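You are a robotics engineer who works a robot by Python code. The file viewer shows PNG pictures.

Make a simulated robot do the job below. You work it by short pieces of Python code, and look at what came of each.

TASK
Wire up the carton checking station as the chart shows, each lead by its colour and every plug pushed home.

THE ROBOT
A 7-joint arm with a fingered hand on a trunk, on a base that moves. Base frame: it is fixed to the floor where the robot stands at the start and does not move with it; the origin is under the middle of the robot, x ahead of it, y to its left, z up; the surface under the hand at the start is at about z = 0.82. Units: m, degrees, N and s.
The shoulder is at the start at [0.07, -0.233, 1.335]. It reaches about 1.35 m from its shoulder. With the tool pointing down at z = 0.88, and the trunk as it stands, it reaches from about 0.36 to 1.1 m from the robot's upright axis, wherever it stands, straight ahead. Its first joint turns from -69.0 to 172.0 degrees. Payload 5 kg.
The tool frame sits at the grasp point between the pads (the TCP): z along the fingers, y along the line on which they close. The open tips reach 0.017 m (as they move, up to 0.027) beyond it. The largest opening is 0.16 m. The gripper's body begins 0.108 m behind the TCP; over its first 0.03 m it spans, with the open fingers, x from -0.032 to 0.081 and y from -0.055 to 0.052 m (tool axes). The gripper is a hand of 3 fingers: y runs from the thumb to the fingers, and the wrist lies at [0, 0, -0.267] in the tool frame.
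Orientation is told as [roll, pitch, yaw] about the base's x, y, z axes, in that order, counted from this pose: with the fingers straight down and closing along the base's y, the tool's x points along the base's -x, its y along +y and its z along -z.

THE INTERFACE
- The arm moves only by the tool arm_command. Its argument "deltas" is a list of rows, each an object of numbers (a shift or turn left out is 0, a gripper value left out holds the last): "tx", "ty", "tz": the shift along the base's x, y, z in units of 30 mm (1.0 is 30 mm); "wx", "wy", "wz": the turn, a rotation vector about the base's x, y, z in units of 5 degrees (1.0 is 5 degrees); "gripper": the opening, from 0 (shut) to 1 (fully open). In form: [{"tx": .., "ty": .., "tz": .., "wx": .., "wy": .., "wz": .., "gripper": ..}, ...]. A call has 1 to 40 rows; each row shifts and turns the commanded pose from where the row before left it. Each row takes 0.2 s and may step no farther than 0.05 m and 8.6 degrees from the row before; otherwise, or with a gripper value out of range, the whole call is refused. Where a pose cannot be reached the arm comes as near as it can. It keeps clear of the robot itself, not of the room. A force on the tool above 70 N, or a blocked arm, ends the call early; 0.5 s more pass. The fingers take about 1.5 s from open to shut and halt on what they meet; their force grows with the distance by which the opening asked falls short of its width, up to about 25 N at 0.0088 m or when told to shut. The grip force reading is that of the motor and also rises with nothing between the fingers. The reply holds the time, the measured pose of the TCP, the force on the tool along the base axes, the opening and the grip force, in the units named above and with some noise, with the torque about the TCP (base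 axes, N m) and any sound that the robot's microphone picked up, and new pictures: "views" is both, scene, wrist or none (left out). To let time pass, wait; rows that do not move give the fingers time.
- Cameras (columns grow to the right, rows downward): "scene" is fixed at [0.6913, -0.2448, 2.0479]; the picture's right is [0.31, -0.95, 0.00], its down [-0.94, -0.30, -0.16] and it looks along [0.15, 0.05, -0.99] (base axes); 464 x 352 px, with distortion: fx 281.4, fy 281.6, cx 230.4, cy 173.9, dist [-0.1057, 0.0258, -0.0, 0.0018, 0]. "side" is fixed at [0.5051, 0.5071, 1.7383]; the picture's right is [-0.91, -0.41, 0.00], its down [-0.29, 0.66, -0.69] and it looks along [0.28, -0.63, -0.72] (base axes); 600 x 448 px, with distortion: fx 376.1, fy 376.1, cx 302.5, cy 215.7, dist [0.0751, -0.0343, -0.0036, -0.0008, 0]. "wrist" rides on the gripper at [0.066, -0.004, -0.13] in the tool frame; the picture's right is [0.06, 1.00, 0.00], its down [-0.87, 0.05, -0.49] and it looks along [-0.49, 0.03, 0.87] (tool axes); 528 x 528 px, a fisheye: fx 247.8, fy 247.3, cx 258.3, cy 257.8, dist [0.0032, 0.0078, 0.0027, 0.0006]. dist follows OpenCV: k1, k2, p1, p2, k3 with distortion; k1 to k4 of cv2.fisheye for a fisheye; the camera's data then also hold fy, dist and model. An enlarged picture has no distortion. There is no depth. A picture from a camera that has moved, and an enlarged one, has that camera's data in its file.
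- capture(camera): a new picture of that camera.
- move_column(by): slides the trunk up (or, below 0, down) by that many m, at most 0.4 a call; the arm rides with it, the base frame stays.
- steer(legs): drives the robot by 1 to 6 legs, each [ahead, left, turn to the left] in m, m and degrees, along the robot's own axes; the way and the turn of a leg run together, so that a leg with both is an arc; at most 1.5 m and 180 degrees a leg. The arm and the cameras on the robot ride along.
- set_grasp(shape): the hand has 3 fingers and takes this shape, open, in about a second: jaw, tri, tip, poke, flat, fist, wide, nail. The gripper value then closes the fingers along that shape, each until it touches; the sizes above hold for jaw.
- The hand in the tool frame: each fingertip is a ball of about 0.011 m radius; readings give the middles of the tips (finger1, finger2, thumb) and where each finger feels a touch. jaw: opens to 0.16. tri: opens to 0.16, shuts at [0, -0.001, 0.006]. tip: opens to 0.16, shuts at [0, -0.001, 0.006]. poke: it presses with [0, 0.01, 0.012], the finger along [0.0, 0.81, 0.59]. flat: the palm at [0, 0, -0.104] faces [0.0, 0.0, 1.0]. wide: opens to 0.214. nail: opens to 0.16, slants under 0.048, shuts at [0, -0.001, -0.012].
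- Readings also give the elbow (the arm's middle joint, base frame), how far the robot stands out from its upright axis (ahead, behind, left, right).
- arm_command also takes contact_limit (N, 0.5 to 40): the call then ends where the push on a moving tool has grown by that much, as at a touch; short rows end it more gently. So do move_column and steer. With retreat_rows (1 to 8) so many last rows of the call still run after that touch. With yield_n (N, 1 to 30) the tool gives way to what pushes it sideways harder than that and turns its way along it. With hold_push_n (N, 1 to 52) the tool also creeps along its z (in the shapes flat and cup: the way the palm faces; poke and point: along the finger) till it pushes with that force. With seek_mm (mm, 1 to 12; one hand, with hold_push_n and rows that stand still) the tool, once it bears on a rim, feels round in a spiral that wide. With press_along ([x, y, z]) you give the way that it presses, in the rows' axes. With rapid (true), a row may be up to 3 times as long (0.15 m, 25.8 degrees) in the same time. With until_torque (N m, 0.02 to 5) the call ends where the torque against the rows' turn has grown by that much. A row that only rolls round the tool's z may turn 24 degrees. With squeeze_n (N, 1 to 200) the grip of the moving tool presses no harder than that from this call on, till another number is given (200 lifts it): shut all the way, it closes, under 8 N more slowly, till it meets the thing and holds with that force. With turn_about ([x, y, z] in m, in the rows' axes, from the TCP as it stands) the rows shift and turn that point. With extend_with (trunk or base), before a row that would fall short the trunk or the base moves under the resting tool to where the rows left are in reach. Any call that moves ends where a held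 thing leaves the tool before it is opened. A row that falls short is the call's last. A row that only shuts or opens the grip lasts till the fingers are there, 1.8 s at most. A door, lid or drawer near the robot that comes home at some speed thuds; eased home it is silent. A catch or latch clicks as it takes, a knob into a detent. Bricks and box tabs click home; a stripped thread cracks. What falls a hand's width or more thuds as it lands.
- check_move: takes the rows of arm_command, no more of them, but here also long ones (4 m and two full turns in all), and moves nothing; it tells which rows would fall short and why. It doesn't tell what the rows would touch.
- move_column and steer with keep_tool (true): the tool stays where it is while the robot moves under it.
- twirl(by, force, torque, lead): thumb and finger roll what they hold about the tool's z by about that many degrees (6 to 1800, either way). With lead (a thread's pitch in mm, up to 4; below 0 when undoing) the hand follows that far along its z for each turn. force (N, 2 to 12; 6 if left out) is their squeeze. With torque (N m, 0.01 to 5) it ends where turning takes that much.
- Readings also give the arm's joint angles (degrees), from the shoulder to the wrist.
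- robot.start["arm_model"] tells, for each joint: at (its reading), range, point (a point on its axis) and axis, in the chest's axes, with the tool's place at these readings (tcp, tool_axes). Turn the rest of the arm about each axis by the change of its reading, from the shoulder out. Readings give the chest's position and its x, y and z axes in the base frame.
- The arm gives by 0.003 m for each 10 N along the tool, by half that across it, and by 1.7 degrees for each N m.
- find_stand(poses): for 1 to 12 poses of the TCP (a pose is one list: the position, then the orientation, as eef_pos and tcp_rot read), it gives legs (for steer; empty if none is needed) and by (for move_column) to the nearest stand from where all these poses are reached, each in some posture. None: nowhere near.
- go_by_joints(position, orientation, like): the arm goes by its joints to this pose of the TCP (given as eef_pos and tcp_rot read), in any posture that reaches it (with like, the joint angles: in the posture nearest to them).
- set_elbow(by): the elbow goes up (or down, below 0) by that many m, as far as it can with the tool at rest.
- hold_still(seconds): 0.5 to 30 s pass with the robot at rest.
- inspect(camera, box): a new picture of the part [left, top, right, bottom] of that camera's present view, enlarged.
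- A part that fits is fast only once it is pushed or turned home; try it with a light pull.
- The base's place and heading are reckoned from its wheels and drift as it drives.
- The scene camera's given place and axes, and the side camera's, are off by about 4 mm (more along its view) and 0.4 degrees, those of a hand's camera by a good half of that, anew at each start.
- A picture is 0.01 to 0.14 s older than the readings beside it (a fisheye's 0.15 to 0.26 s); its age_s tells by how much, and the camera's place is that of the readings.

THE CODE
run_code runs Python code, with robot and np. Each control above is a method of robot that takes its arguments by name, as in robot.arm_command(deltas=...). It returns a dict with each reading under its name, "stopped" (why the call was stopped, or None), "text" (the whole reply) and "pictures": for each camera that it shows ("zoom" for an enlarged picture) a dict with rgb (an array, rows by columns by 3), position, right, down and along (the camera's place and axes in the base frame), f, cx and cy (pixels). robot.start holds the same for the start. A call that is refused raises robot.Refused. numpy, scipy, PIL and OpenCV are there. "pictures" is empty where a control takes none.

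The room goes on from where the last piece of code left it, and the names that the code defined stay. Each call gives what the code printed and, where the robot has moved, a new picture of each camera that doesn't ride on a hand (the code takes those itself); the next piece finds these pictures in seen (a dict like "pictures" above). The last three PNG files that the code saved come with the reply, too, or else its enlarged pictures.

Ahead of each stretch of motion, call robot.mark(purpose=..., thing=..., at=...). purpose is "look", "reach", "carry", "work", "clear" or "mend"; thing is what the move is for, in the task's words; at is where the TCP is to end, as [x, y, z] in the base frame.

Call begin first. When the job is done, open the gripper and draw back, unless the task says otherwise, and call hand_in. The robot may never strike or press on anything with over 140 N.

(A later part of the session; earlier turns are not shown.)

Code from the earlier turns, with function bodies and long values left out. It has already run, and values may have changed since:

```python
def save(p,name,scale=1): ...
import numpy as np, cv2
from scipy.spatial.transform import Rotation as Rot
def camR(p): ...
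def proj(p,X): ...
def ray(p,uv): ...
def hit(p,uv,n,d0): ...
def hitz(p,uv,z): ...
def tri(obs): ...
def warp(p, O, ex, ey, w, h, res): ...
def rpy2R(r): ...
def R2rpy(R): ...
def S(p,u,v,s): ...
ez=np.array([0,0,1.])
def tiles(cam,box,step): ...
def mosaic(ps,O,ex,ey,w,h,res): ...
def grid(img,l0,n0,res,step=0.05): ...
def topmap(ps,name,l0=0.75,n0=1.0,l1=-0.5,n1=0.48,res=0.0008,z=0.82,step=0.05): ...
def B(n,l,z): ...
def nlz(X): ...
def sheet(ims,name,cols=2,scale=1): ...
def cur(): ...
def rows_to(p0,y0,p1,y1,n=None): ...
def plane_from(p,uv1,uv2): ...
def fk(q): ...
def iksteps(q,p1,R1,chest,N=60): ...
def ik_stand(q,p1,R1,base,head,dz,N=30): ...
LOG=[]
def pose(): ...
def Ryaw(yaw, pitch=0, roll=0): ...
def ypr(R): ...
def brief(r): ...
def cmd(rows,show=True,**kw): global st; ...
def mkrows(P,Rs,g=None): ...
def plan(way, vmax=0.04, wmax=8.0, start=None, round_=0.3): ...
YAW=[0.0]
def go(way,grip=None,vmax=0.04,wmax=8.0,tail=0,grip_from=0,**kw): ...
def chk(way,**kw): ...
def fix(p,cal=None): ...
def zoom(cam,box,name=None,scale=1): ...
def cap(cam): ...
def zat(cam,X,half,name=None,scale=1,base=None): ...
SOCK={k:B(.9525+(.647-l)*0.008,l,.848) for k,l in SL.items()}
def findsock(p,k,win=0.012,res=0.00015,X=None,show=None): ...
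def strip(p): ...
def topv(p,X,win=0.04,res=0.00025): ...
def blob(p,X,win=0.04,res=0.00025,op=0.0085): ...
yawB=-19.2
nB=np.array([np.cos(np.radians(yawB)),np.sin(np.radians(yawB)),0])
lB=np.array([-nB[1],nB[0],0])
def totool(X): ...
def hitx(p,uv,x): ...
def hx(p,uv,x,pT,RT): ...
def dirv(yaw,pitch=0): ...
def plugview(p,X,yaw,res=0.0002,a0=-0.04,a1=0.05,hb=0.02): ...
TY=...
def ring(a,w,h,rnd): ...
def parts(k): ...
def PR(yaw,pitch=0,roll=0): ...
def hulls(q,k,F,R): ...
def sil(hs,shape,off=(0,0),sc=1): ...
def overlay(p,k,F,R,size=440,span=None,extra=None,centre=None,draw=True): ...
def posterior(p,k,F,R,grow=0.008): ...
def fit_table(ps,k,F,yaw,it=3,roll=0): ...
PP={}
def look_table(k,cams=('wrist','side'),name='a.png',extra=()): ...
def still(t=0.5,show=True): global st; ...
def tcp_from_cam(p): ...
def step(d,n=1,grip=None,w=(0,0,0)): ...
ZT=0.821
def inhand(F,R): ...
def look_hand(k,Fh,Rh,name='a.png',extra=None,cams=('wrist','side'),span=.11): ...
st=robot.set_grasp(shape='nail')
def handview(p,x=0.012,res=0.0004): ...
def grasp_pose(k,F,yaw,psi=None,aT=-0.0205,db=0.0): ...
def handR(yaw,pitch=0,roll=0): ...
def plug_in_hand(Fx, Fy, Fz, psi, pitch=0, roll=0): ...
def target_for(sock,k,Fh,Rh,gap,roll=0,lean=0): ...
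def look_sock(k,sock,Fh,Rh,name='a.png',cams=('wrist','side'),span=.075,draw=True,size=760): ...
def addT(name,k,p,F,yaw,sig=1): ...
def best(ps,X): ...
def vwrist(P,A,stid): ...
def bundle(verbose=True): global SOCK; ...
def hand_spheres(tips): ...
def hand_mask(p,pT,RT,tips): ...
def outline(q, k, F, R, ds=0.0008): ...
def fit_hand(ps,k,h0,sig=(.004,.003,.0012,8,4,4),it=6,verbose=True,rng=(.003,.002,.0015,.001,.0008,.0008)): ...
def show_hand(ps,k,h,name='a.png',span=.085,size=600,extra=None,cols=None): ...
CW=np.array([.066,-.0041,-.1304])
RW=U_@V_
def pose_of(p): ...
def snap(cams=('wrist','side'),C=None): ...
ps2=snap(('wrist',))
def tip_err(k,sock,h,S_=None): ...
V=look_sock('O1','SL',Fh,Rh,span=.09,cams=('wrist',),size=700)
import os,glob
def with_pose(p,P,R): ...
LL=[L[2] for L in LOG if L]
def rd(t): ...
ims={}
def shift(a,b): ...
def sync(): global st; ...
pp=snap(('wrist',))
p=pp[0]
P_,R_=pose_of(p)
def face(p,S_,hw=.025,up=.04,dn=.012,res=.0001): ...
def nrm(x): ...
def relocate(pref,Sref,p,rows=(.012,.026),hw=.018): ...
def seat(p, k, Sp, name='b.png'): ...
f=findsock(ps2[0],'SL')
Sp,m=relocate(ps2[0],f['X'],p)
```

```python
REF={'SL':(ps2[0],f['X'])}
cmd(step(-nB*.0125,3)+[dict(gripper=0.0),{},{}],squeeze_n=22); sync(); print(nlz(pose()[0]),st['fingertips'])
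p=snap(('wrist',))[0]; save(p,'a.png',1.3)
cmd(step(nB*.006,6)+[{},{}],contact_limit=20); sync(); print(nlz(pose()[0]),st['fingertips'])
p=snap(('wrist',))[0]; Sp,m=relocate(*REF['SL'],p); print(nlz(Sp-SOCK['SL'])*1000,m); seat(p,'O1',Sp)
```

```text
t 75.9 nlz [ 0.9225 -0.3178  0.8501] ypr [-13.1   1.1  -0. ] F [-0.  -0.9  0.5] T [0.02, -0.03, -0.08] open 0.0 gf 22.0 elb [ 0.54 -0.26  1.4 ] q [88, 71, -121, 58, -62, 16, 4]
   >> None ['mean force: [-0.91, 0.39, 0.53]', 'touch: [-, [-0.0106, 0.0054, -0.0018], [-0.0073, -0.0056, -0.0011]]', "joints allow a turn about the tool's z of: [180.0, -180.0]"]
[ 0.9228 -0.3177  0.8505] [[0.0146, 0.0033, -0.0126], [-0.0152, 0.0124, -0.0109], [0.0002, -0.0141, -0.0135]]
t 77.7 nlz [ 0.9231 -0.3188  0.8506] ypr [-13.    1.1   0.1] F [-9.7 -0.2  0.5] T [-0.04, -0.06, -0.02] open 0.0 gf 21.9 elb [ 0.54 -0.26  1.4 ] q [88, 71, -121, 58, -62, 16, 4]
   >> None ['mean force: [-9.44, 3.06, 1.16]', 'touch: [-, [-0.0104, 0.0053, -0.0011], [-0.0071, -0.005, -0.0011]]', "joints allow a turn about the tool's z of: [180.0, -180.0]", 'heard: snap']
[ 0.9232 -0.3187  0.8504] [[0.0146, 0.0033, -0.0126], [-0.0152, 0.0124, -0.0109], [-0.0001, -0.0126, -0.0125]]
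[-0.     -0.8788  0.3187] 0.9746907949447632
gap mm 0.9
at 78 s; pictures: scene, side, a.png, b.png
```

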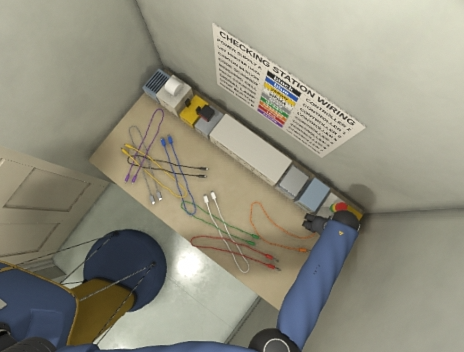

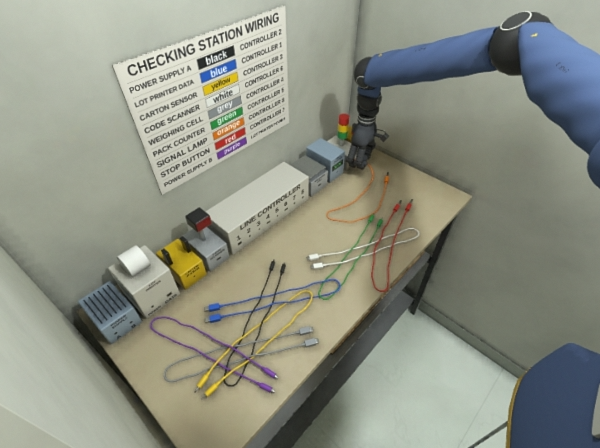

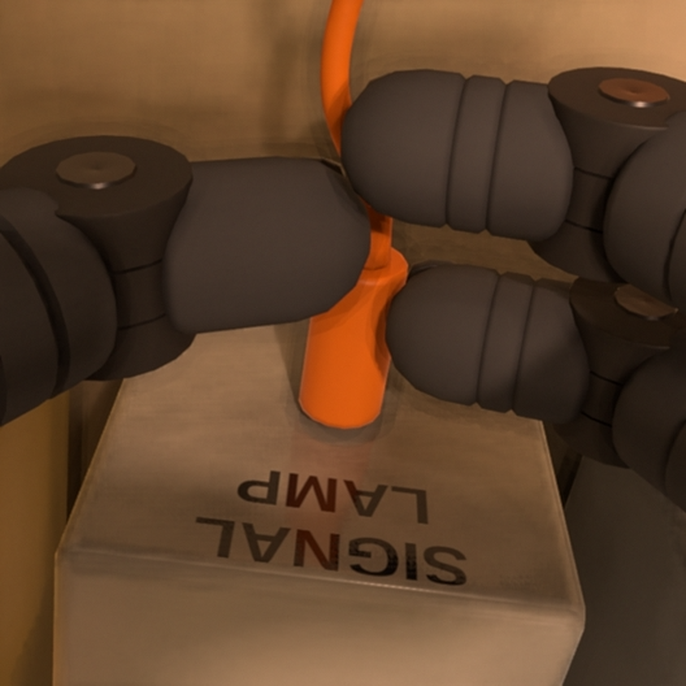

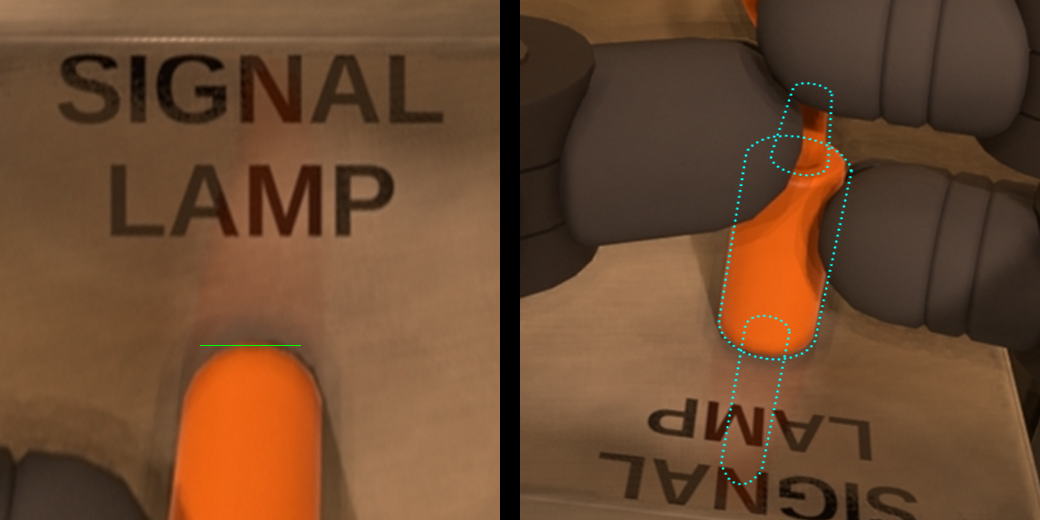

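```python
cmd(step(nB*.003,3)+[{},{}],contact_limit=10); sync()
p=snap(('wrist',))[0]; Sp,m=relocate(*REF['SL'],p); seat(p,'O1',Sp,'a.png')
cmd(step(-nB*.0105,5)+[{},{}]); sync()
p=snap(('wrist',))[0]; Sp,m=relocate(*REF['SL'],p); seat(p,'O1',Sp)
```

```text
t 78.9 nlz [ 0.9257 -0.3183  0.8498] ypr [-13.    1.2   0.1] F [-12.4   0.3   0.2] T [-0.02, -0.02, -0.05] open 0.0 gf 21.5 elb [ 0.54 -0.26  1.4 ] q [87, 70, -121, 57, -62, 16, 4]
   >> None ['mean force: [-10.56, 3.96, 0.08]', 'touch: [-, [-0.0096, 0.0047, -0.0012], [-0.0068, -0.0051, -0.0022]]', "joints allow a turn about the tool's z of: [180.0, -180.0]"]
gap mm -0.0
t 80.4 nlz [ 0.9236 -0.315   0.8487] ypr [-12.7   1.    0.2] F [11.3 -1.2 -0.2] T [0.05, 0.09, -0.03] open 0.0 gf 21.8 elb [ 0.54 -0.26  1.4 ] q [88, 72, -120, 59, -62, 15, 4]
   >> None ['mean force: [9.98, -4.17, -0.17]', 'touch: [-, [-0.0128, 0.0027, -0.002], [-0.0045, -0.004, -0.0019]]', "joints allow a turn about the tool's z of: [180.0, -180.0]"]
gap mm 0.2
at 80 s; pictures: scene, side, a.png, b.png
```

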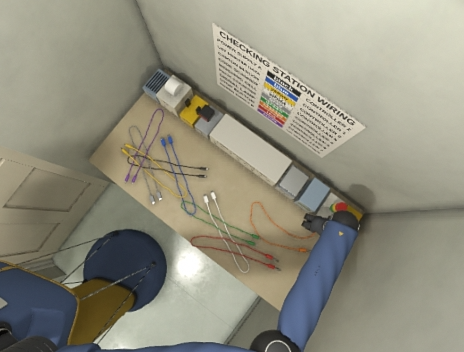

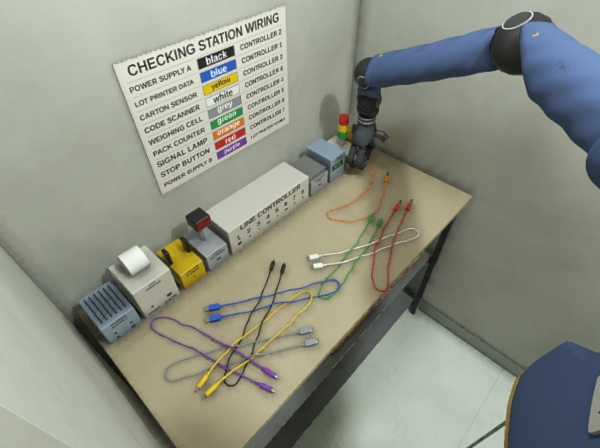

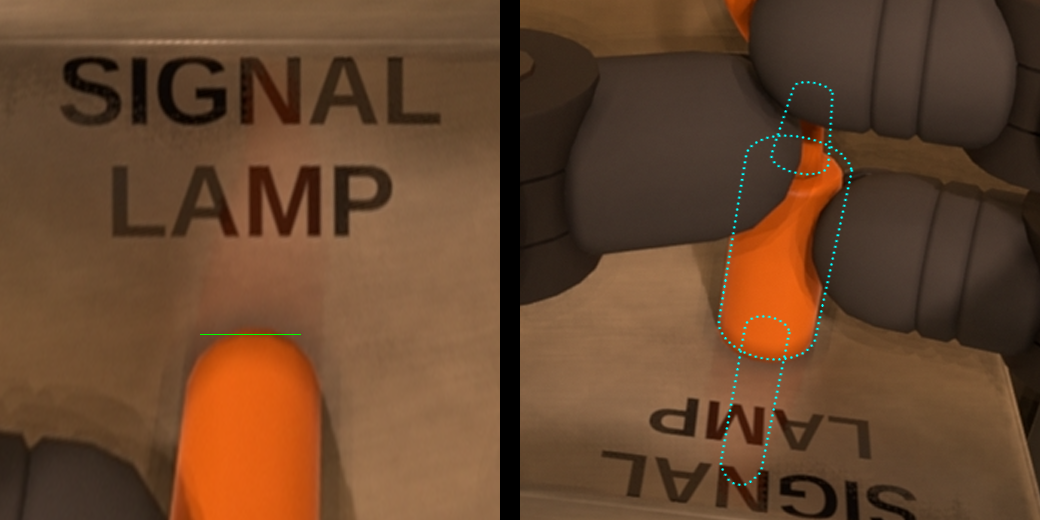

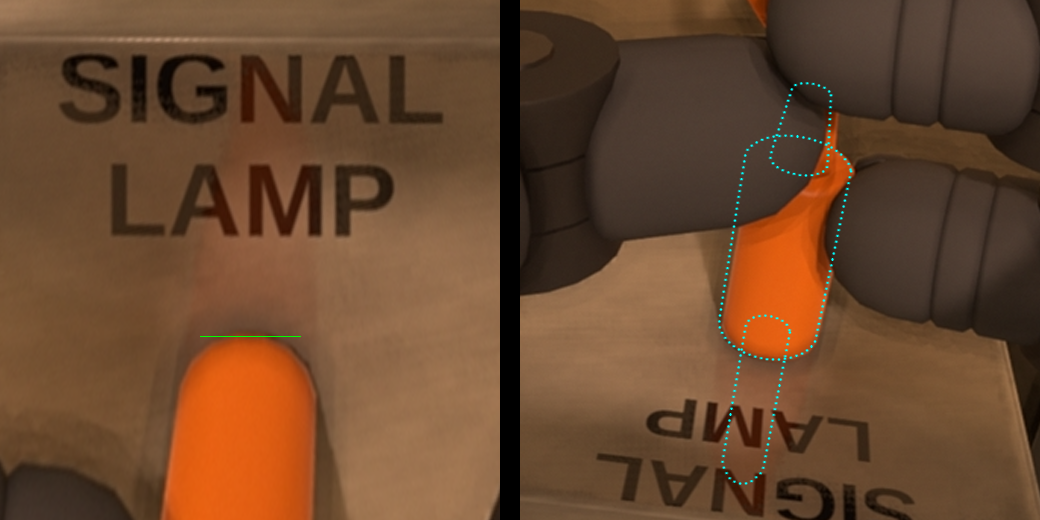

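```python
robot.mark(purpose='clear',thing='orange plug in the signal lamp',at=B(.90,-.315,.88).tolist())
cmd(step(nB*.0045,2)+[dict(gripper=0.022/0.16)])
PP['O2']=(B(.812,-.33,ZT+.007),-105)
o=look_table('O2',cams=('side',)); 
topmap([zat('side',B(.82,-.25,.82),70)],'b.png',l0=0.0,n0=.97,l1=-.48,n1=.68,res=.0005,z=.826)
```

```text
t 81.9 nlz [ 0.9235 -0.3186  0.8496] ypr [-12.9   1.1   0.1] F [ 0.2 -0.3 -0.5] T [-0.01, 0.0, 0.0] open 0.0215 gf 0.0 elb [ 0.54 -0.26  1.4 ] q [88, 71, -120, 58, -62, 16, 4]
   >> None ["joints allow a turn about the tool's z of: [180.0, -180.0]"]
side [ 0.8226 -0.3456  0.828 ] -79.9 d(a,b) [16.3419  9.4073]
at 82 s; pictures: scene, side, a.png, b.png
```

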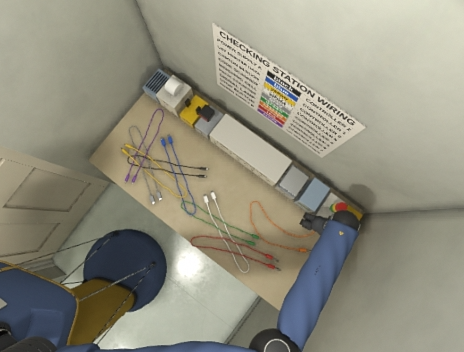

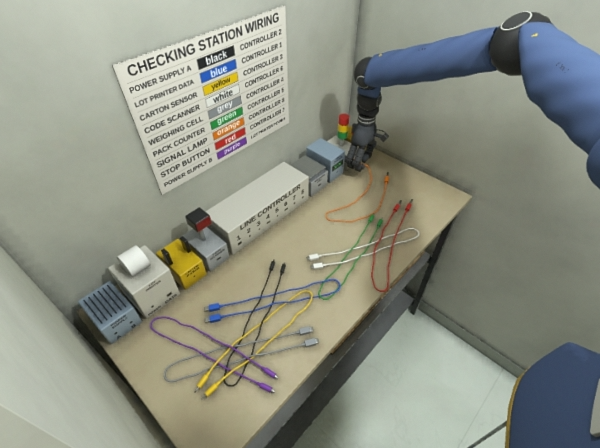

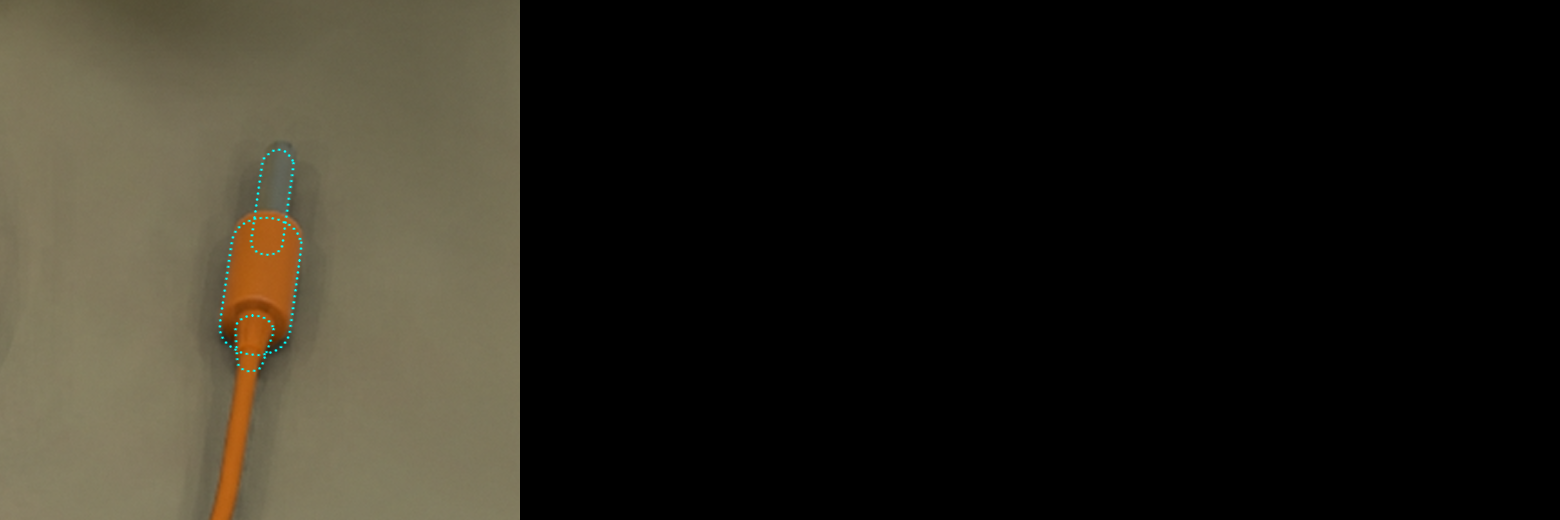

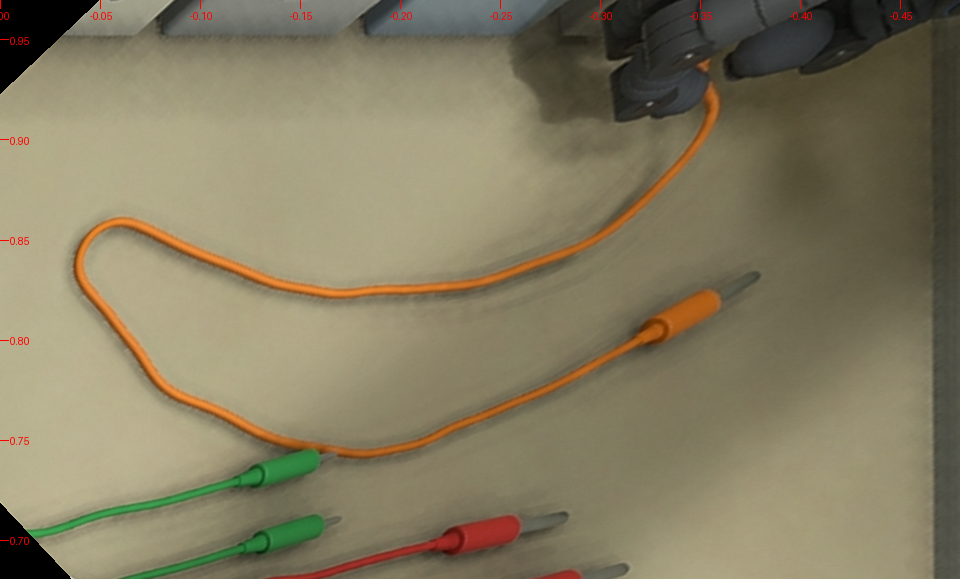

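```python
lib5=r'''
def brief(r):
    p=np.array(r['eef_pos']); F=r.get('mean force',r['wrist_force'])
    known=('t:','eef_pos','tcp_rot','wrist_force','ft_torque','opening','finger_force','shape','fingertips','joint angles','elbow','trunk travel','robot x','stands out','chest ','joints allow','mean force','stopped in')
    ex=[l for l in r['text'].split('\n') if not l.startswith(known)]
    print('t',r['t'],nlz(p).round(4),ypr(rpy2R(r['tcp_rot'])).round(1),'F',nlz(F).round(1),'T',r.get('ft_torque'),'op',r['opening'],'gf',r['finger_force'],'elb',nlz(r['elbow']).round(2),'q',np.round(r['joint angles']).astype(int).tolist(),(r['stopped'] or '')[:60],*ex)
def unwrap(y,ref): return y+360*np.round((ref-y)/360)
def hover(k,via=(),psi=None,aT=-0.0215,yawref=None,hz=.022,grip_from=0,vmax=.04,**kw):
    F,y=PP[k]; G,gy=grasp_pose(k,F,y,psi,aT); gy=unwrap(gy,YAW[0] if yawref is None else yawref); GP[k]=(psi,aT)
    robot.mark(purpose=kw.pop('purpose','reach'),thing=NAME[k[0]]+' lead plug',at=G.tolist())
    way=[(v[0],v[1]) if isinstance(v,tuple) else (v,(YAW[0],0,0)) for v in via]+[(G+ez*(hz+.035),(gy,0,0)),(G+ez*hz,(gy,0,0))]
    go(way,grip=TY[k[0]]['w']+.008,tail=1,grip_from=grip_from,vmax=vmax,**kw)
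def aim(k,show=True,cal=True):
    sync(); F,y=PP[k]; p=zat('wrist',F-dirv(y)*.01,85); Pp,Rp=pose_of(p); P,R=pose()
    q=with_pose(p,P,Rp); f,yy=fit_table([q],k,F,y); PP[k]=(f,yy)
    G,gy=grasp_pose(k,f,yy,*GP[k]); e=(P-G)@PR(yy)
    print('plug',nlz(f),round(yy,1),'moved',(((f-F)@PR(y))[:2]*1000).round(1),'hand err a,b,z',(e*1000).round(1),'yaw err',round((ypr(R)[0]-gy+180)%360-180,1))
    if show: save(overlay(q,k,f,PR(yy),size=600,span=.125),'a.png')
    return G,unwrap(gy,YAW[0])
def grab(k,G,gy,lift=.032,squeeze=20,to=None):
    go([(G+ez*.014,(gy,0,0)),(G+ez*.0035,(gy,0,0))],vmax=.006,contact_limit=5)
    if st['stopped']: print('touched early'); return
    cmd([{}]*4,hold_push_n=3)
    if pose()[0][2]>ZT+.0035: print('high'); return
    shut(k,lift,squeeze,to)
def shut(k,lift=.032,squeeze=20,to=None):
    cmd([dict(gripper=0.0),{}],hold_push_n=3,squeeze_n=5)
    F,y=PP[k]; P,R=pose(); Fh=(F-P)@R
    HH[k]=np.array([Fh[0]-.001,Fh[1],-.003,(ypr(R)[0]-y+180)%360-180-2,1.5,0])
    if to: robot.mark(purpose='carry',thing=NAME[k[0]]+' plug to '+SNAME[to],at=(SOCK[to]-nB*.05).tolist())
    cmd(step(ez*lift*.5,2)); 
    if st['stopped']: return
    cmd(step(ez*lift*.5,2)+[{}],squeeze_n=squeeze); print(st['fingertips'])
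def inspect_hand(k,cams=('wrist','side'),sig=(.003,.003,.001,8,3,4),name='a.png',extra=None,span=.075):
    ps=snap(cams); Pp,Rp=pose_of(ps[0]); ps[0]['pT'],ps[0]['RT']=Pp,Rp
    HH[k]=fit_hand(ps,k,HH[k],sig=sig); show_hand(ps,k,HH[k],name,span=span,extra=extra); return ps
def pre_pose(k,sock,gap=.008,roll=0,lean=0):
    Fh,Rh=plug_in_hand(*HH[k]); P,A=target_for(sock,k,Fh,Rh,gap,roll,lean); A[0]=unwrap(A[0],-15); return P,A
def align(k,sock,refit=True,name='a.png',sig=(.0015,.002,.0003,4,.7,2),span=.07):
    # error of the pin's tip from the socket, both taken from one picture of the hand camera
    sync(); P,R=pose(); Fh,Rh=plug_in_hand(*HH[k]); C=P+R@(Fh+Rh[:,0]*(TY[k[0]]['pl']-.004))
    p=zat('wrist',C,80); Pp,Rp=pose_of(p); p=with_pose(p,P,Rp); p['pT'],p['RT'],p['tips']=P,Rp,st['fingertips']
    if refit: HH[k]=fit_hand([p],k,HH[k],sig=sig)
    f=findsock(p,sock,win=.011 if not TY[k[0]]['rnd'] else .008)
    Fh,Rh=plug_in_hand(*HH[k]); Rw=Rp@Rh; F=P+Rp@Fh; tip=F+Rw[:,0]*TY[k[0]]['pl']; a=Rot.from_matrix(Rw).as_euler('ZYX',degrees=True)
    S_=SOCK[sock].copy()
    if f:
        d=nlz(f['X']-S_); v=S_-fix(p)['position']; tn=(v@nB)/-v[2]
        # the seen offset is shared between the hand's n and z errors
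        dz=d[2]*tn*tn/(1+tn*tn); dn=d[2]*tn/(1+tn*tn); S_=S_+d[1]*lB+dz*ez+dn*nB
        print('socket seen off by',(d*1000).round(1),'size',(f['size']*1000).round(1)); REF[sock]=(p,f['X'])
    else: print('socket not found')
    e=nlz(tip-S_); print('tip-socket n,l,z',(e*1000).round(1),'yaw,pitch,roll',round(a[0]-yawB,1),round(-a[1],1),round(a[2],1))
    save(overlay(p,k,F,Rw,size=640,span=span,centre=C-Rw[:,0]*.006,extra=[S_]),name)
    return e,np.array([a[0]-yawB,-a[1],a[2]])
def check_seat(k,sock,rows=None,name='b.png'):
    sync(); p=zat('wrist',SOCK[sock]+ez*.008-nB*.008,85)
    if rows is None: rows=ROWS.get(sock,(.012,.03))
    Sp,m=relocate(*REF[sock],p,rows=rows); print('match',round(m,2),end=' '); return seat(p,k,Sp,name)
'''
open('lib5.py','w').write(lib5); exec(lib5)
GP={};HH={};ROWS={}
NAME=dict(O='orange',R='red',N='green',W='white',K='black',B='blue',G='grey',P='purple',Y='yellow')
SNAME={**{str(i):'controller %d'%i for i in range(1,9)},'A':'power supply A','B':'power supply B','PP':'lot printer power','PD':'lot printer data','CS':'carton sensor','SC':'code scanner','WC':'weighing cell','PC':'pack counter','SL':'signal lamp','SB':'stop button'}
PP['O2']=(B(.8226,-.3475,ZT+.007),-80)
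P,R=pose()
hover('O2',via=[P+ez*.045-nB*.005],vmax=.03)
G,gy=aim('O2')
```

```text
t 84.7 [ 0.8099 -0.3275  0.8448] [-70.9   0.2  -0.1] F [-0.3  0.5  0.3] T [-0.01, -0.02, -0.03] op 0.0215 gf 0.1 elb [ 0.43 -0.34  1.41] q [86, 85, -115, 77, -62, 6, 64] 
plug [ 0.8237 -0.3484  0.828 ] -80.3 moved [1.3 0.5] hand err a,b,z [-1.2 -0.5 23.6] yaw err 0.4
at 85 s; pictures: scene, side, a.png
```

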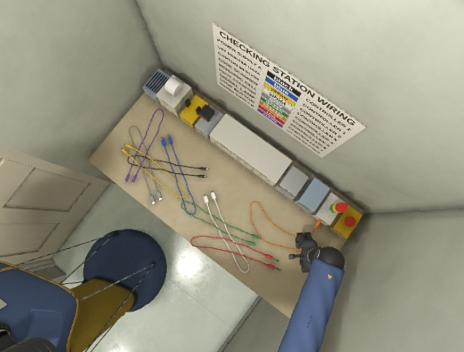

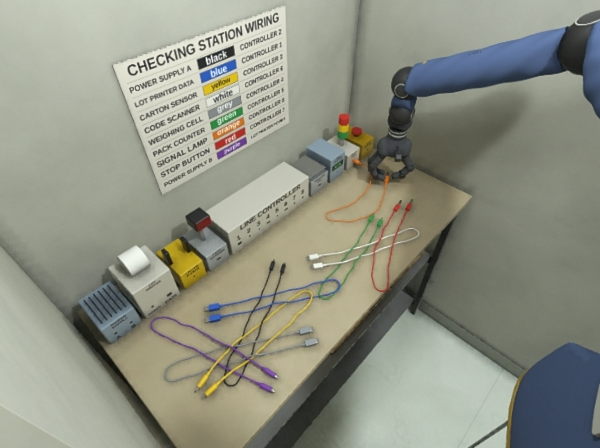

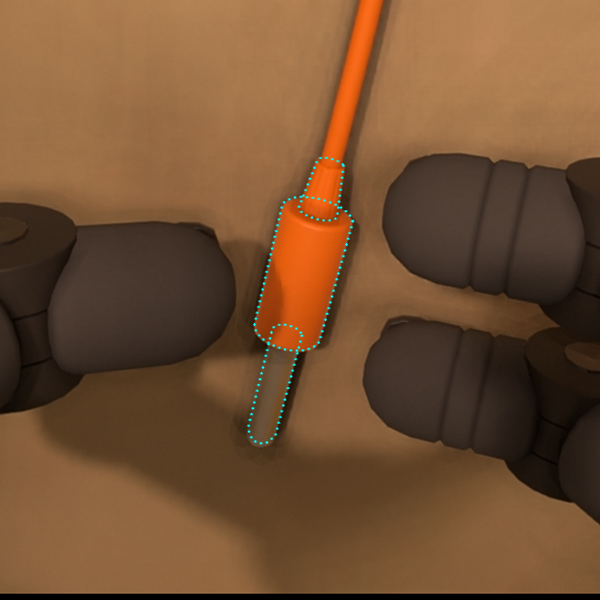

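```python
grab('O2',G,gy,to='8')
ps=inspect_hand('O2')
```

```text
t 86.1 [ 0.8097 -0.3258  0.8235] [-71.3   0.    0.2] F [0.1 0.3 0. ] T [0.03, 0.01, -0.02] op 0.0215 gf 0.0 elb [ 0.43 -0.33  1.4 ] q [84, 84, -115, 76, -59, 6, 65] 
t 87.1 [ 0.8105 -0.3256  0.8211] [-71.3   0.    0.2] F [ 0.3  0.1 -0.2] T [-0.01, -0.01, -0.01] op 0.0215 gf 0.1 elb [ 0.43 -0.33  1.4 ] q [83, 84, -115, 76, -58, 6, 66] 
t 89.3 [ 0.8107 -0.3261  0.8188] [-71.3  -0.1   0.2] F [0.2 0.9 2.5] T [-0.04, 0.03, 0.02] op 0.0062 gf 5.1 elb [ 0.44 -0.33  1.4 ] q [83, 84, -115, 76, -58, 6, 66]  touch: [[0.0119, 0.004, -0.0087], [-0.0143, 0.0059, -0.0089], [-0.001, -0.0074, -0.01]]
t 90.2 [ 0.8091 -0.3273  0.8328] [-71.3  -0.1   0.2] F [-0.  -0.9  0.2] T [0.01, -0.03, 0.04] op 0.0061 gf 5.2 elb [ 0.43 -0.34  1.41] q [84, 85, -114, 77, -60, 6, 65]  touch: [[0.0127, 0.0035, -0.0083], [-0.014, 0.0054, -0.0094], [-0.0006, -0.0067, -0.0093]]
t 91.0 [ 0.8101 -0.3264  0.8509] [-71.3  -0.1   0.2] F [-0.3  0.6  0.3] T [0.01, 0.0, 0.01] op 0.0043 gf 19.7 elb [ 0.42 -0.34  1.41] q [85, 86, -113, 78, -62, 5, 65]  touch: [[0.0125, 0.0036, -0.0091], [-0.0142, 0.0047, -0.0103], [-0.0013, -0.0061, -0.0101]]
[[0.0151, 0.0105, -0.0123], [-0.0153, 0.0132, -0.0117], [0.0002, -0.0151, -0.0149]]
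hand fit F [-26.   -3.6  -7.4] psi,pitch,roll [7.6 1.  0. ] tip [-53.7  -7.3  -7.9] +- [0.4 0.1 0.5] [0.2 0.6 0. ]
at 91 s; pictures: scene, side, a.png
```

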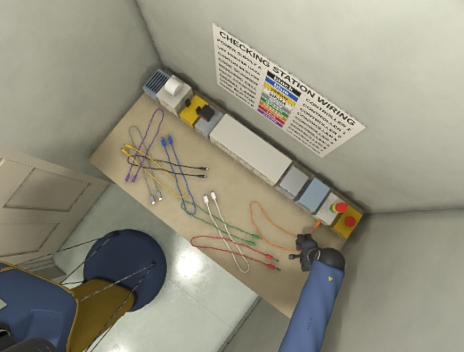

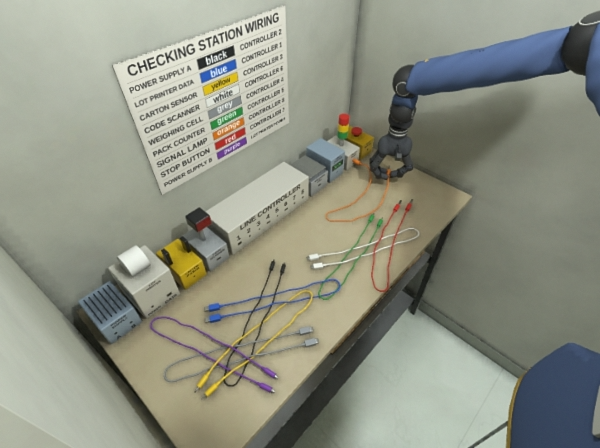

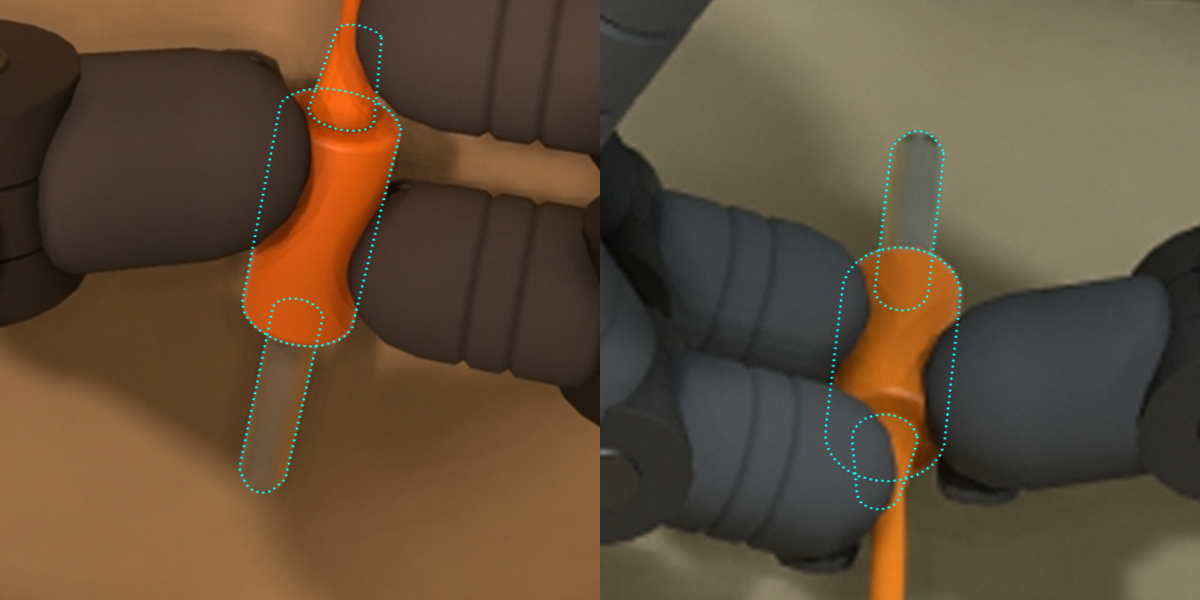

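```python
p=zat('side',pose()[0]+[0,0,.015],28); pT,RT=pose()
def hv(p,x,res=.0002):
    O=pT+RT@np.array([x,.07,-.045]); im=warp(fix(p),O,-RT[:,1],RT[:,2],700,300,res).copy()
    for y in range(-60,61,10): u=int((70-y)/1000/res); cv2.line(im,(u,0),(u,8),(0,255,255)); cv2.putText(im,str(y),(u-10,20),0,.35,(0,255,255))
    for z in range(-40,11,5):
        v=int((z+45)/1000/res); cv2.putText(im,str(z),(10,v+4),0,.35,(0,255,255))
        for u in range(0,700,25): cv2.circle(im,(u,v),0,(0,255,255))
    return im
sheet([hv(p,.0265),hv(p,.012)],'a.png',cols=1,scale=1.6)
```

```text
at 91 s; pictures: a.png
```

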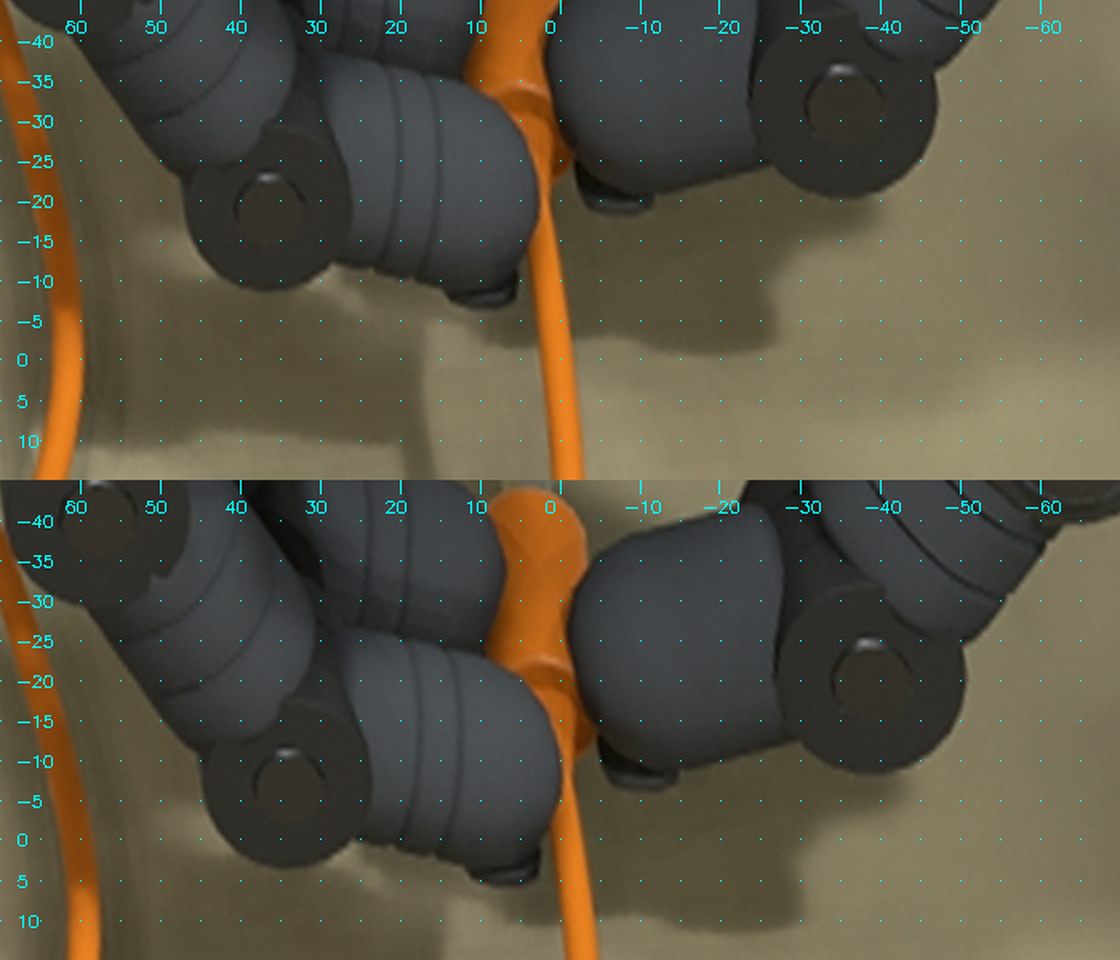

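```python
P,A=pre_pose('O2','8',gap=.009); print(nlz(P),A)
go([(B(.85,-.25,.885),(-45,0,0)),(B(.875,-.08,.875),(A[0],0,0)),(P,A)],vmax=.03,tail=2)
e,a=align('O2','8')
topmap([zat('side',B(.8,-.15,.82),80)],'b.png',l0=0.15,n0=.97,l1=-.48,n1=.54,res=.0007,z=.826)
```

```text
[ 0.8975 -0.0382  0.8457] [-11.615    1.0284   0.1369]
t 93.9 [ 0.8957 -0.0402  0.8451] [-11.5   1.    0.3] F [ 0.4  0.  -0.9] T [-0.02, -0.01, 0.02] op 0.0042 gf 20.4 elb [ 0.57 -0.23  1.4 ] q [87, 67, -114, 85, -64, 1, 30]  touch: [[0.0123, 0.0042, -0.0086], [-0.0136, 0.0054, -0.0099], [-0.0012, -0.0059, -0.0098]]
hand fit F [-25.9  -3.5  -7.4] psi,pitch,roll [ 7.6  1.1 -0. ] tip [-53.6  -7.2  -7.9] +- [0.3 0.1 0.3] [0.2 0.5 0. ]
socket seen off by [-0.   0.1 -1.3] size [7.6 7.6]
tip-socket n,l,z [-10.7  -1.5   0.2] yaw,pitch,roll -0.0 -0.0 0.0
at 94 s; pictures: scene, side, a.png, b.png
```

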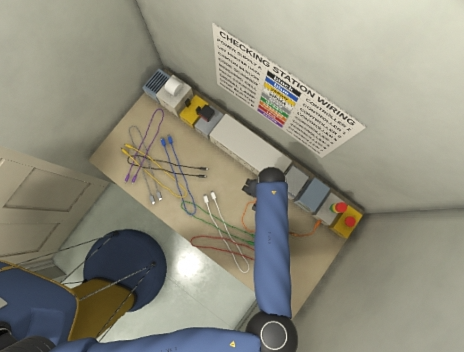

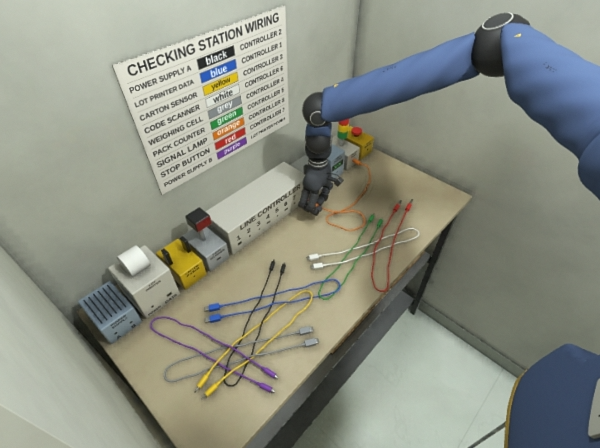

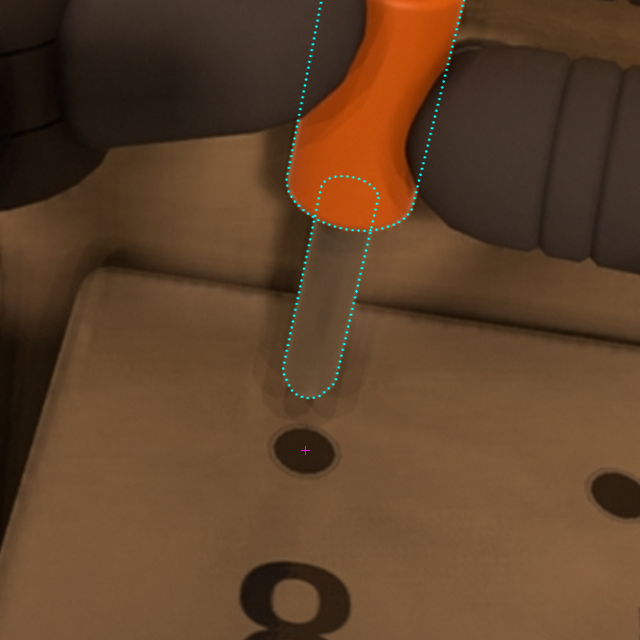

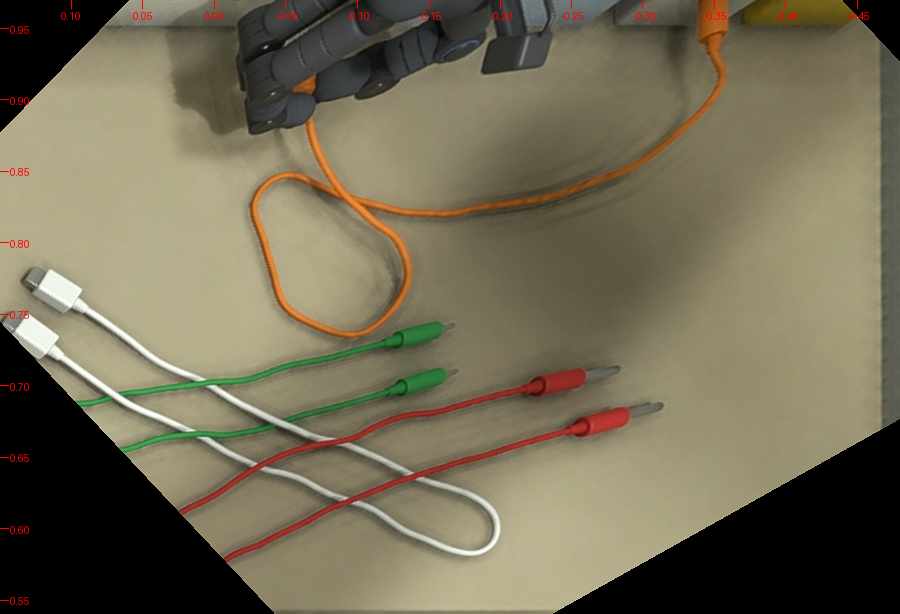

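```python
def feed(k,sock,e,depth=.005,limit=4,w=(0,0,0)):
    P0=pose()[0]; robot.mark(purpose='work',thing=NAME[k[0]]+' plug into '+SNAME[sock],at=(P0+nB*(TY[k[0]]['pl']-e[0])).tolist())
    d1=max(0,-e[0]-.004); rest=-e[0]-d1+depth
    cmd(step(nB*d1-lB*e[1]-ez*e[2],2,w=w)+step(nB*rest,int(np.ceil(rest/.0018))),contact_limit=limit); sync()
    dep=e[0]+(pose()[0]-P0)@nB; print('depth mm',round(dep*1000,1)); return dep
def push(k,dep,extra=.007,limit=17,v=.002):
    P0=pose()[0]; d=TY[k[0]]['pl']-dep+extra
    cmd(step(nB*d,int(np.ceil(d/v)))+[{},{}],contact_limit=limit); sync(); print('hand depth mm',round((dep+(pose()[0]-P0)@nB)*1000,1))
dep=feed('O2','8',e)
if not st['stopped']:
    cmd([dict(gripper=0.0)],squeeze_n=25,show=False); push('O2',dep); check_seat('O2','8')
```

```text
t 95.9 [ 0.9137 -0.0379  0.8451] [-11.5   1.    0.3] F [-0.2  0.   1.5] T [-0.04, -0.06, -0.04] op 0.0034 gf 13.8 elb [ 0.58 -0.22  1.4 ] q [87, 65, -114, 82, -64, 3, 29]  touch: [[0.0124, 0.0039, -0.0083], [-0.0131, 0.0051, -0.0087], [-0.0013, -0.0058, -0.0088]]
depth mm 7.9
t 99.9 [ 0.9357 -0.0386  0.8447] [-11.6   1.    0.3] F [-11.7  -1.1   1.4] T [-0.03, -0.09, -0.02] op 0.0024 gf 25.1 elb [ 0.59 -0.21  1.4 ] q [87, 63, -114, 78, -64, 4, 28]  touch: [[0.0125, 0.0038, -0.0081], [-0.0145, 0.0053, -0.0087], [-0.0016, -0.0066, -0.0093]] heard: snap
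hand depth mm 29.4
match 0.98 gap mm 0.4
at 100 s; pictures: scene, side, b.png
```

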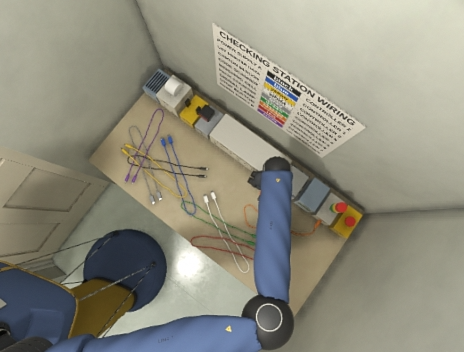

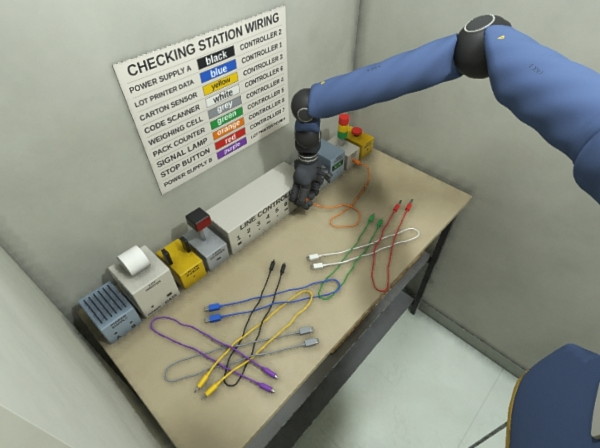

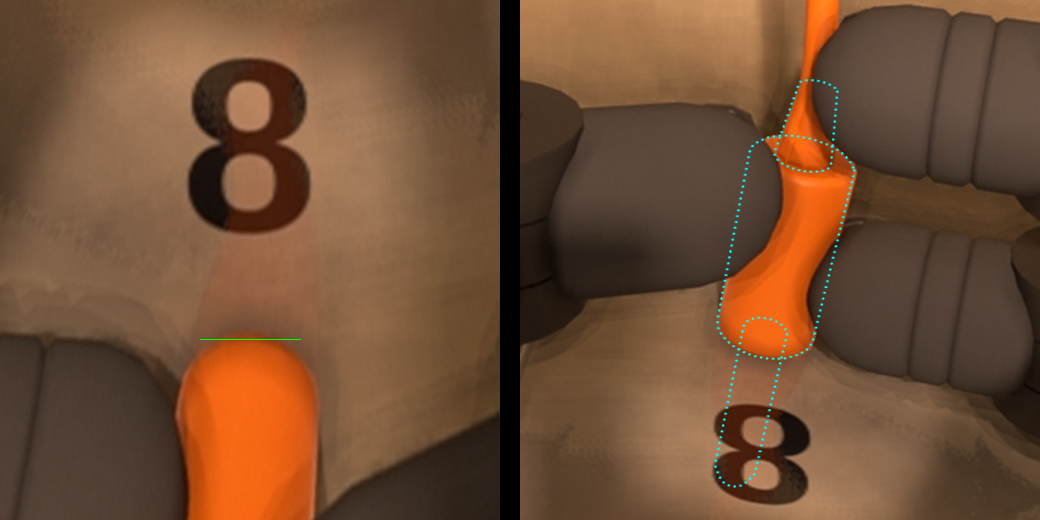

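```python
def tug(k,sock,op=None,pull=.0018):
    Fn=-(np.array(st.get('mean force',st['wrist_force']))@nB)
    cmd(step(-nB*(max(Fn,0)/2100+pull),3)+[{},{}]); g=check_seat(k,sock,name='c.png'); return g
def release(k,sock,op=None):
    robot.mark(purpose='clear',thing=NAME[k[0]]+' plug in '+SNAME[sock],at=(pose()[0]+ez*.045).tolist())
    cmd([dict(gripper=(TY[k[0]]['w']+.006 if op is None else op)/0.16)])
tug('O2','8'); release('O2','8')
a=zat('side',B(.76,.33,.82),55,'a.png',2.2)
b=zat('side',B(.67,.0,.82),45,'b.png',2)
os.remove('c.png')
```

```text
t 101.1 [ 0.9343 -0.0373  0.8455] [-11.5   0.9   0.3] F [ 7.2 -3.7  0.5] T [0.04, 0.05, -0.01] op 0.0022 gf 24.2 elb [ 0.59 -0.21  1.4 ] q [87, 64, -114, 79, -64, 4, 28]  touch: [[0.0102, 0.0038, -0.0077], [-0.0141, 0.0042, -0.0081], [-0.0018, -0.0071, -0.0083]]
match 0.96 gap mm -0.0
t 103.0 [ 0.935  -0.0385  0.8449] [-11.5   1.    0.3] F [ 0.2  0.1 -0.2] T [-0.01, 0.05, -0.02] op 0.0205 gf 0.0 elb [ 0.59 -0.21  1.4 ] q [87, 64, -114, 78, -64, 4, 28]
at 103 s; pictures: scene, side, a.png, b.png
```

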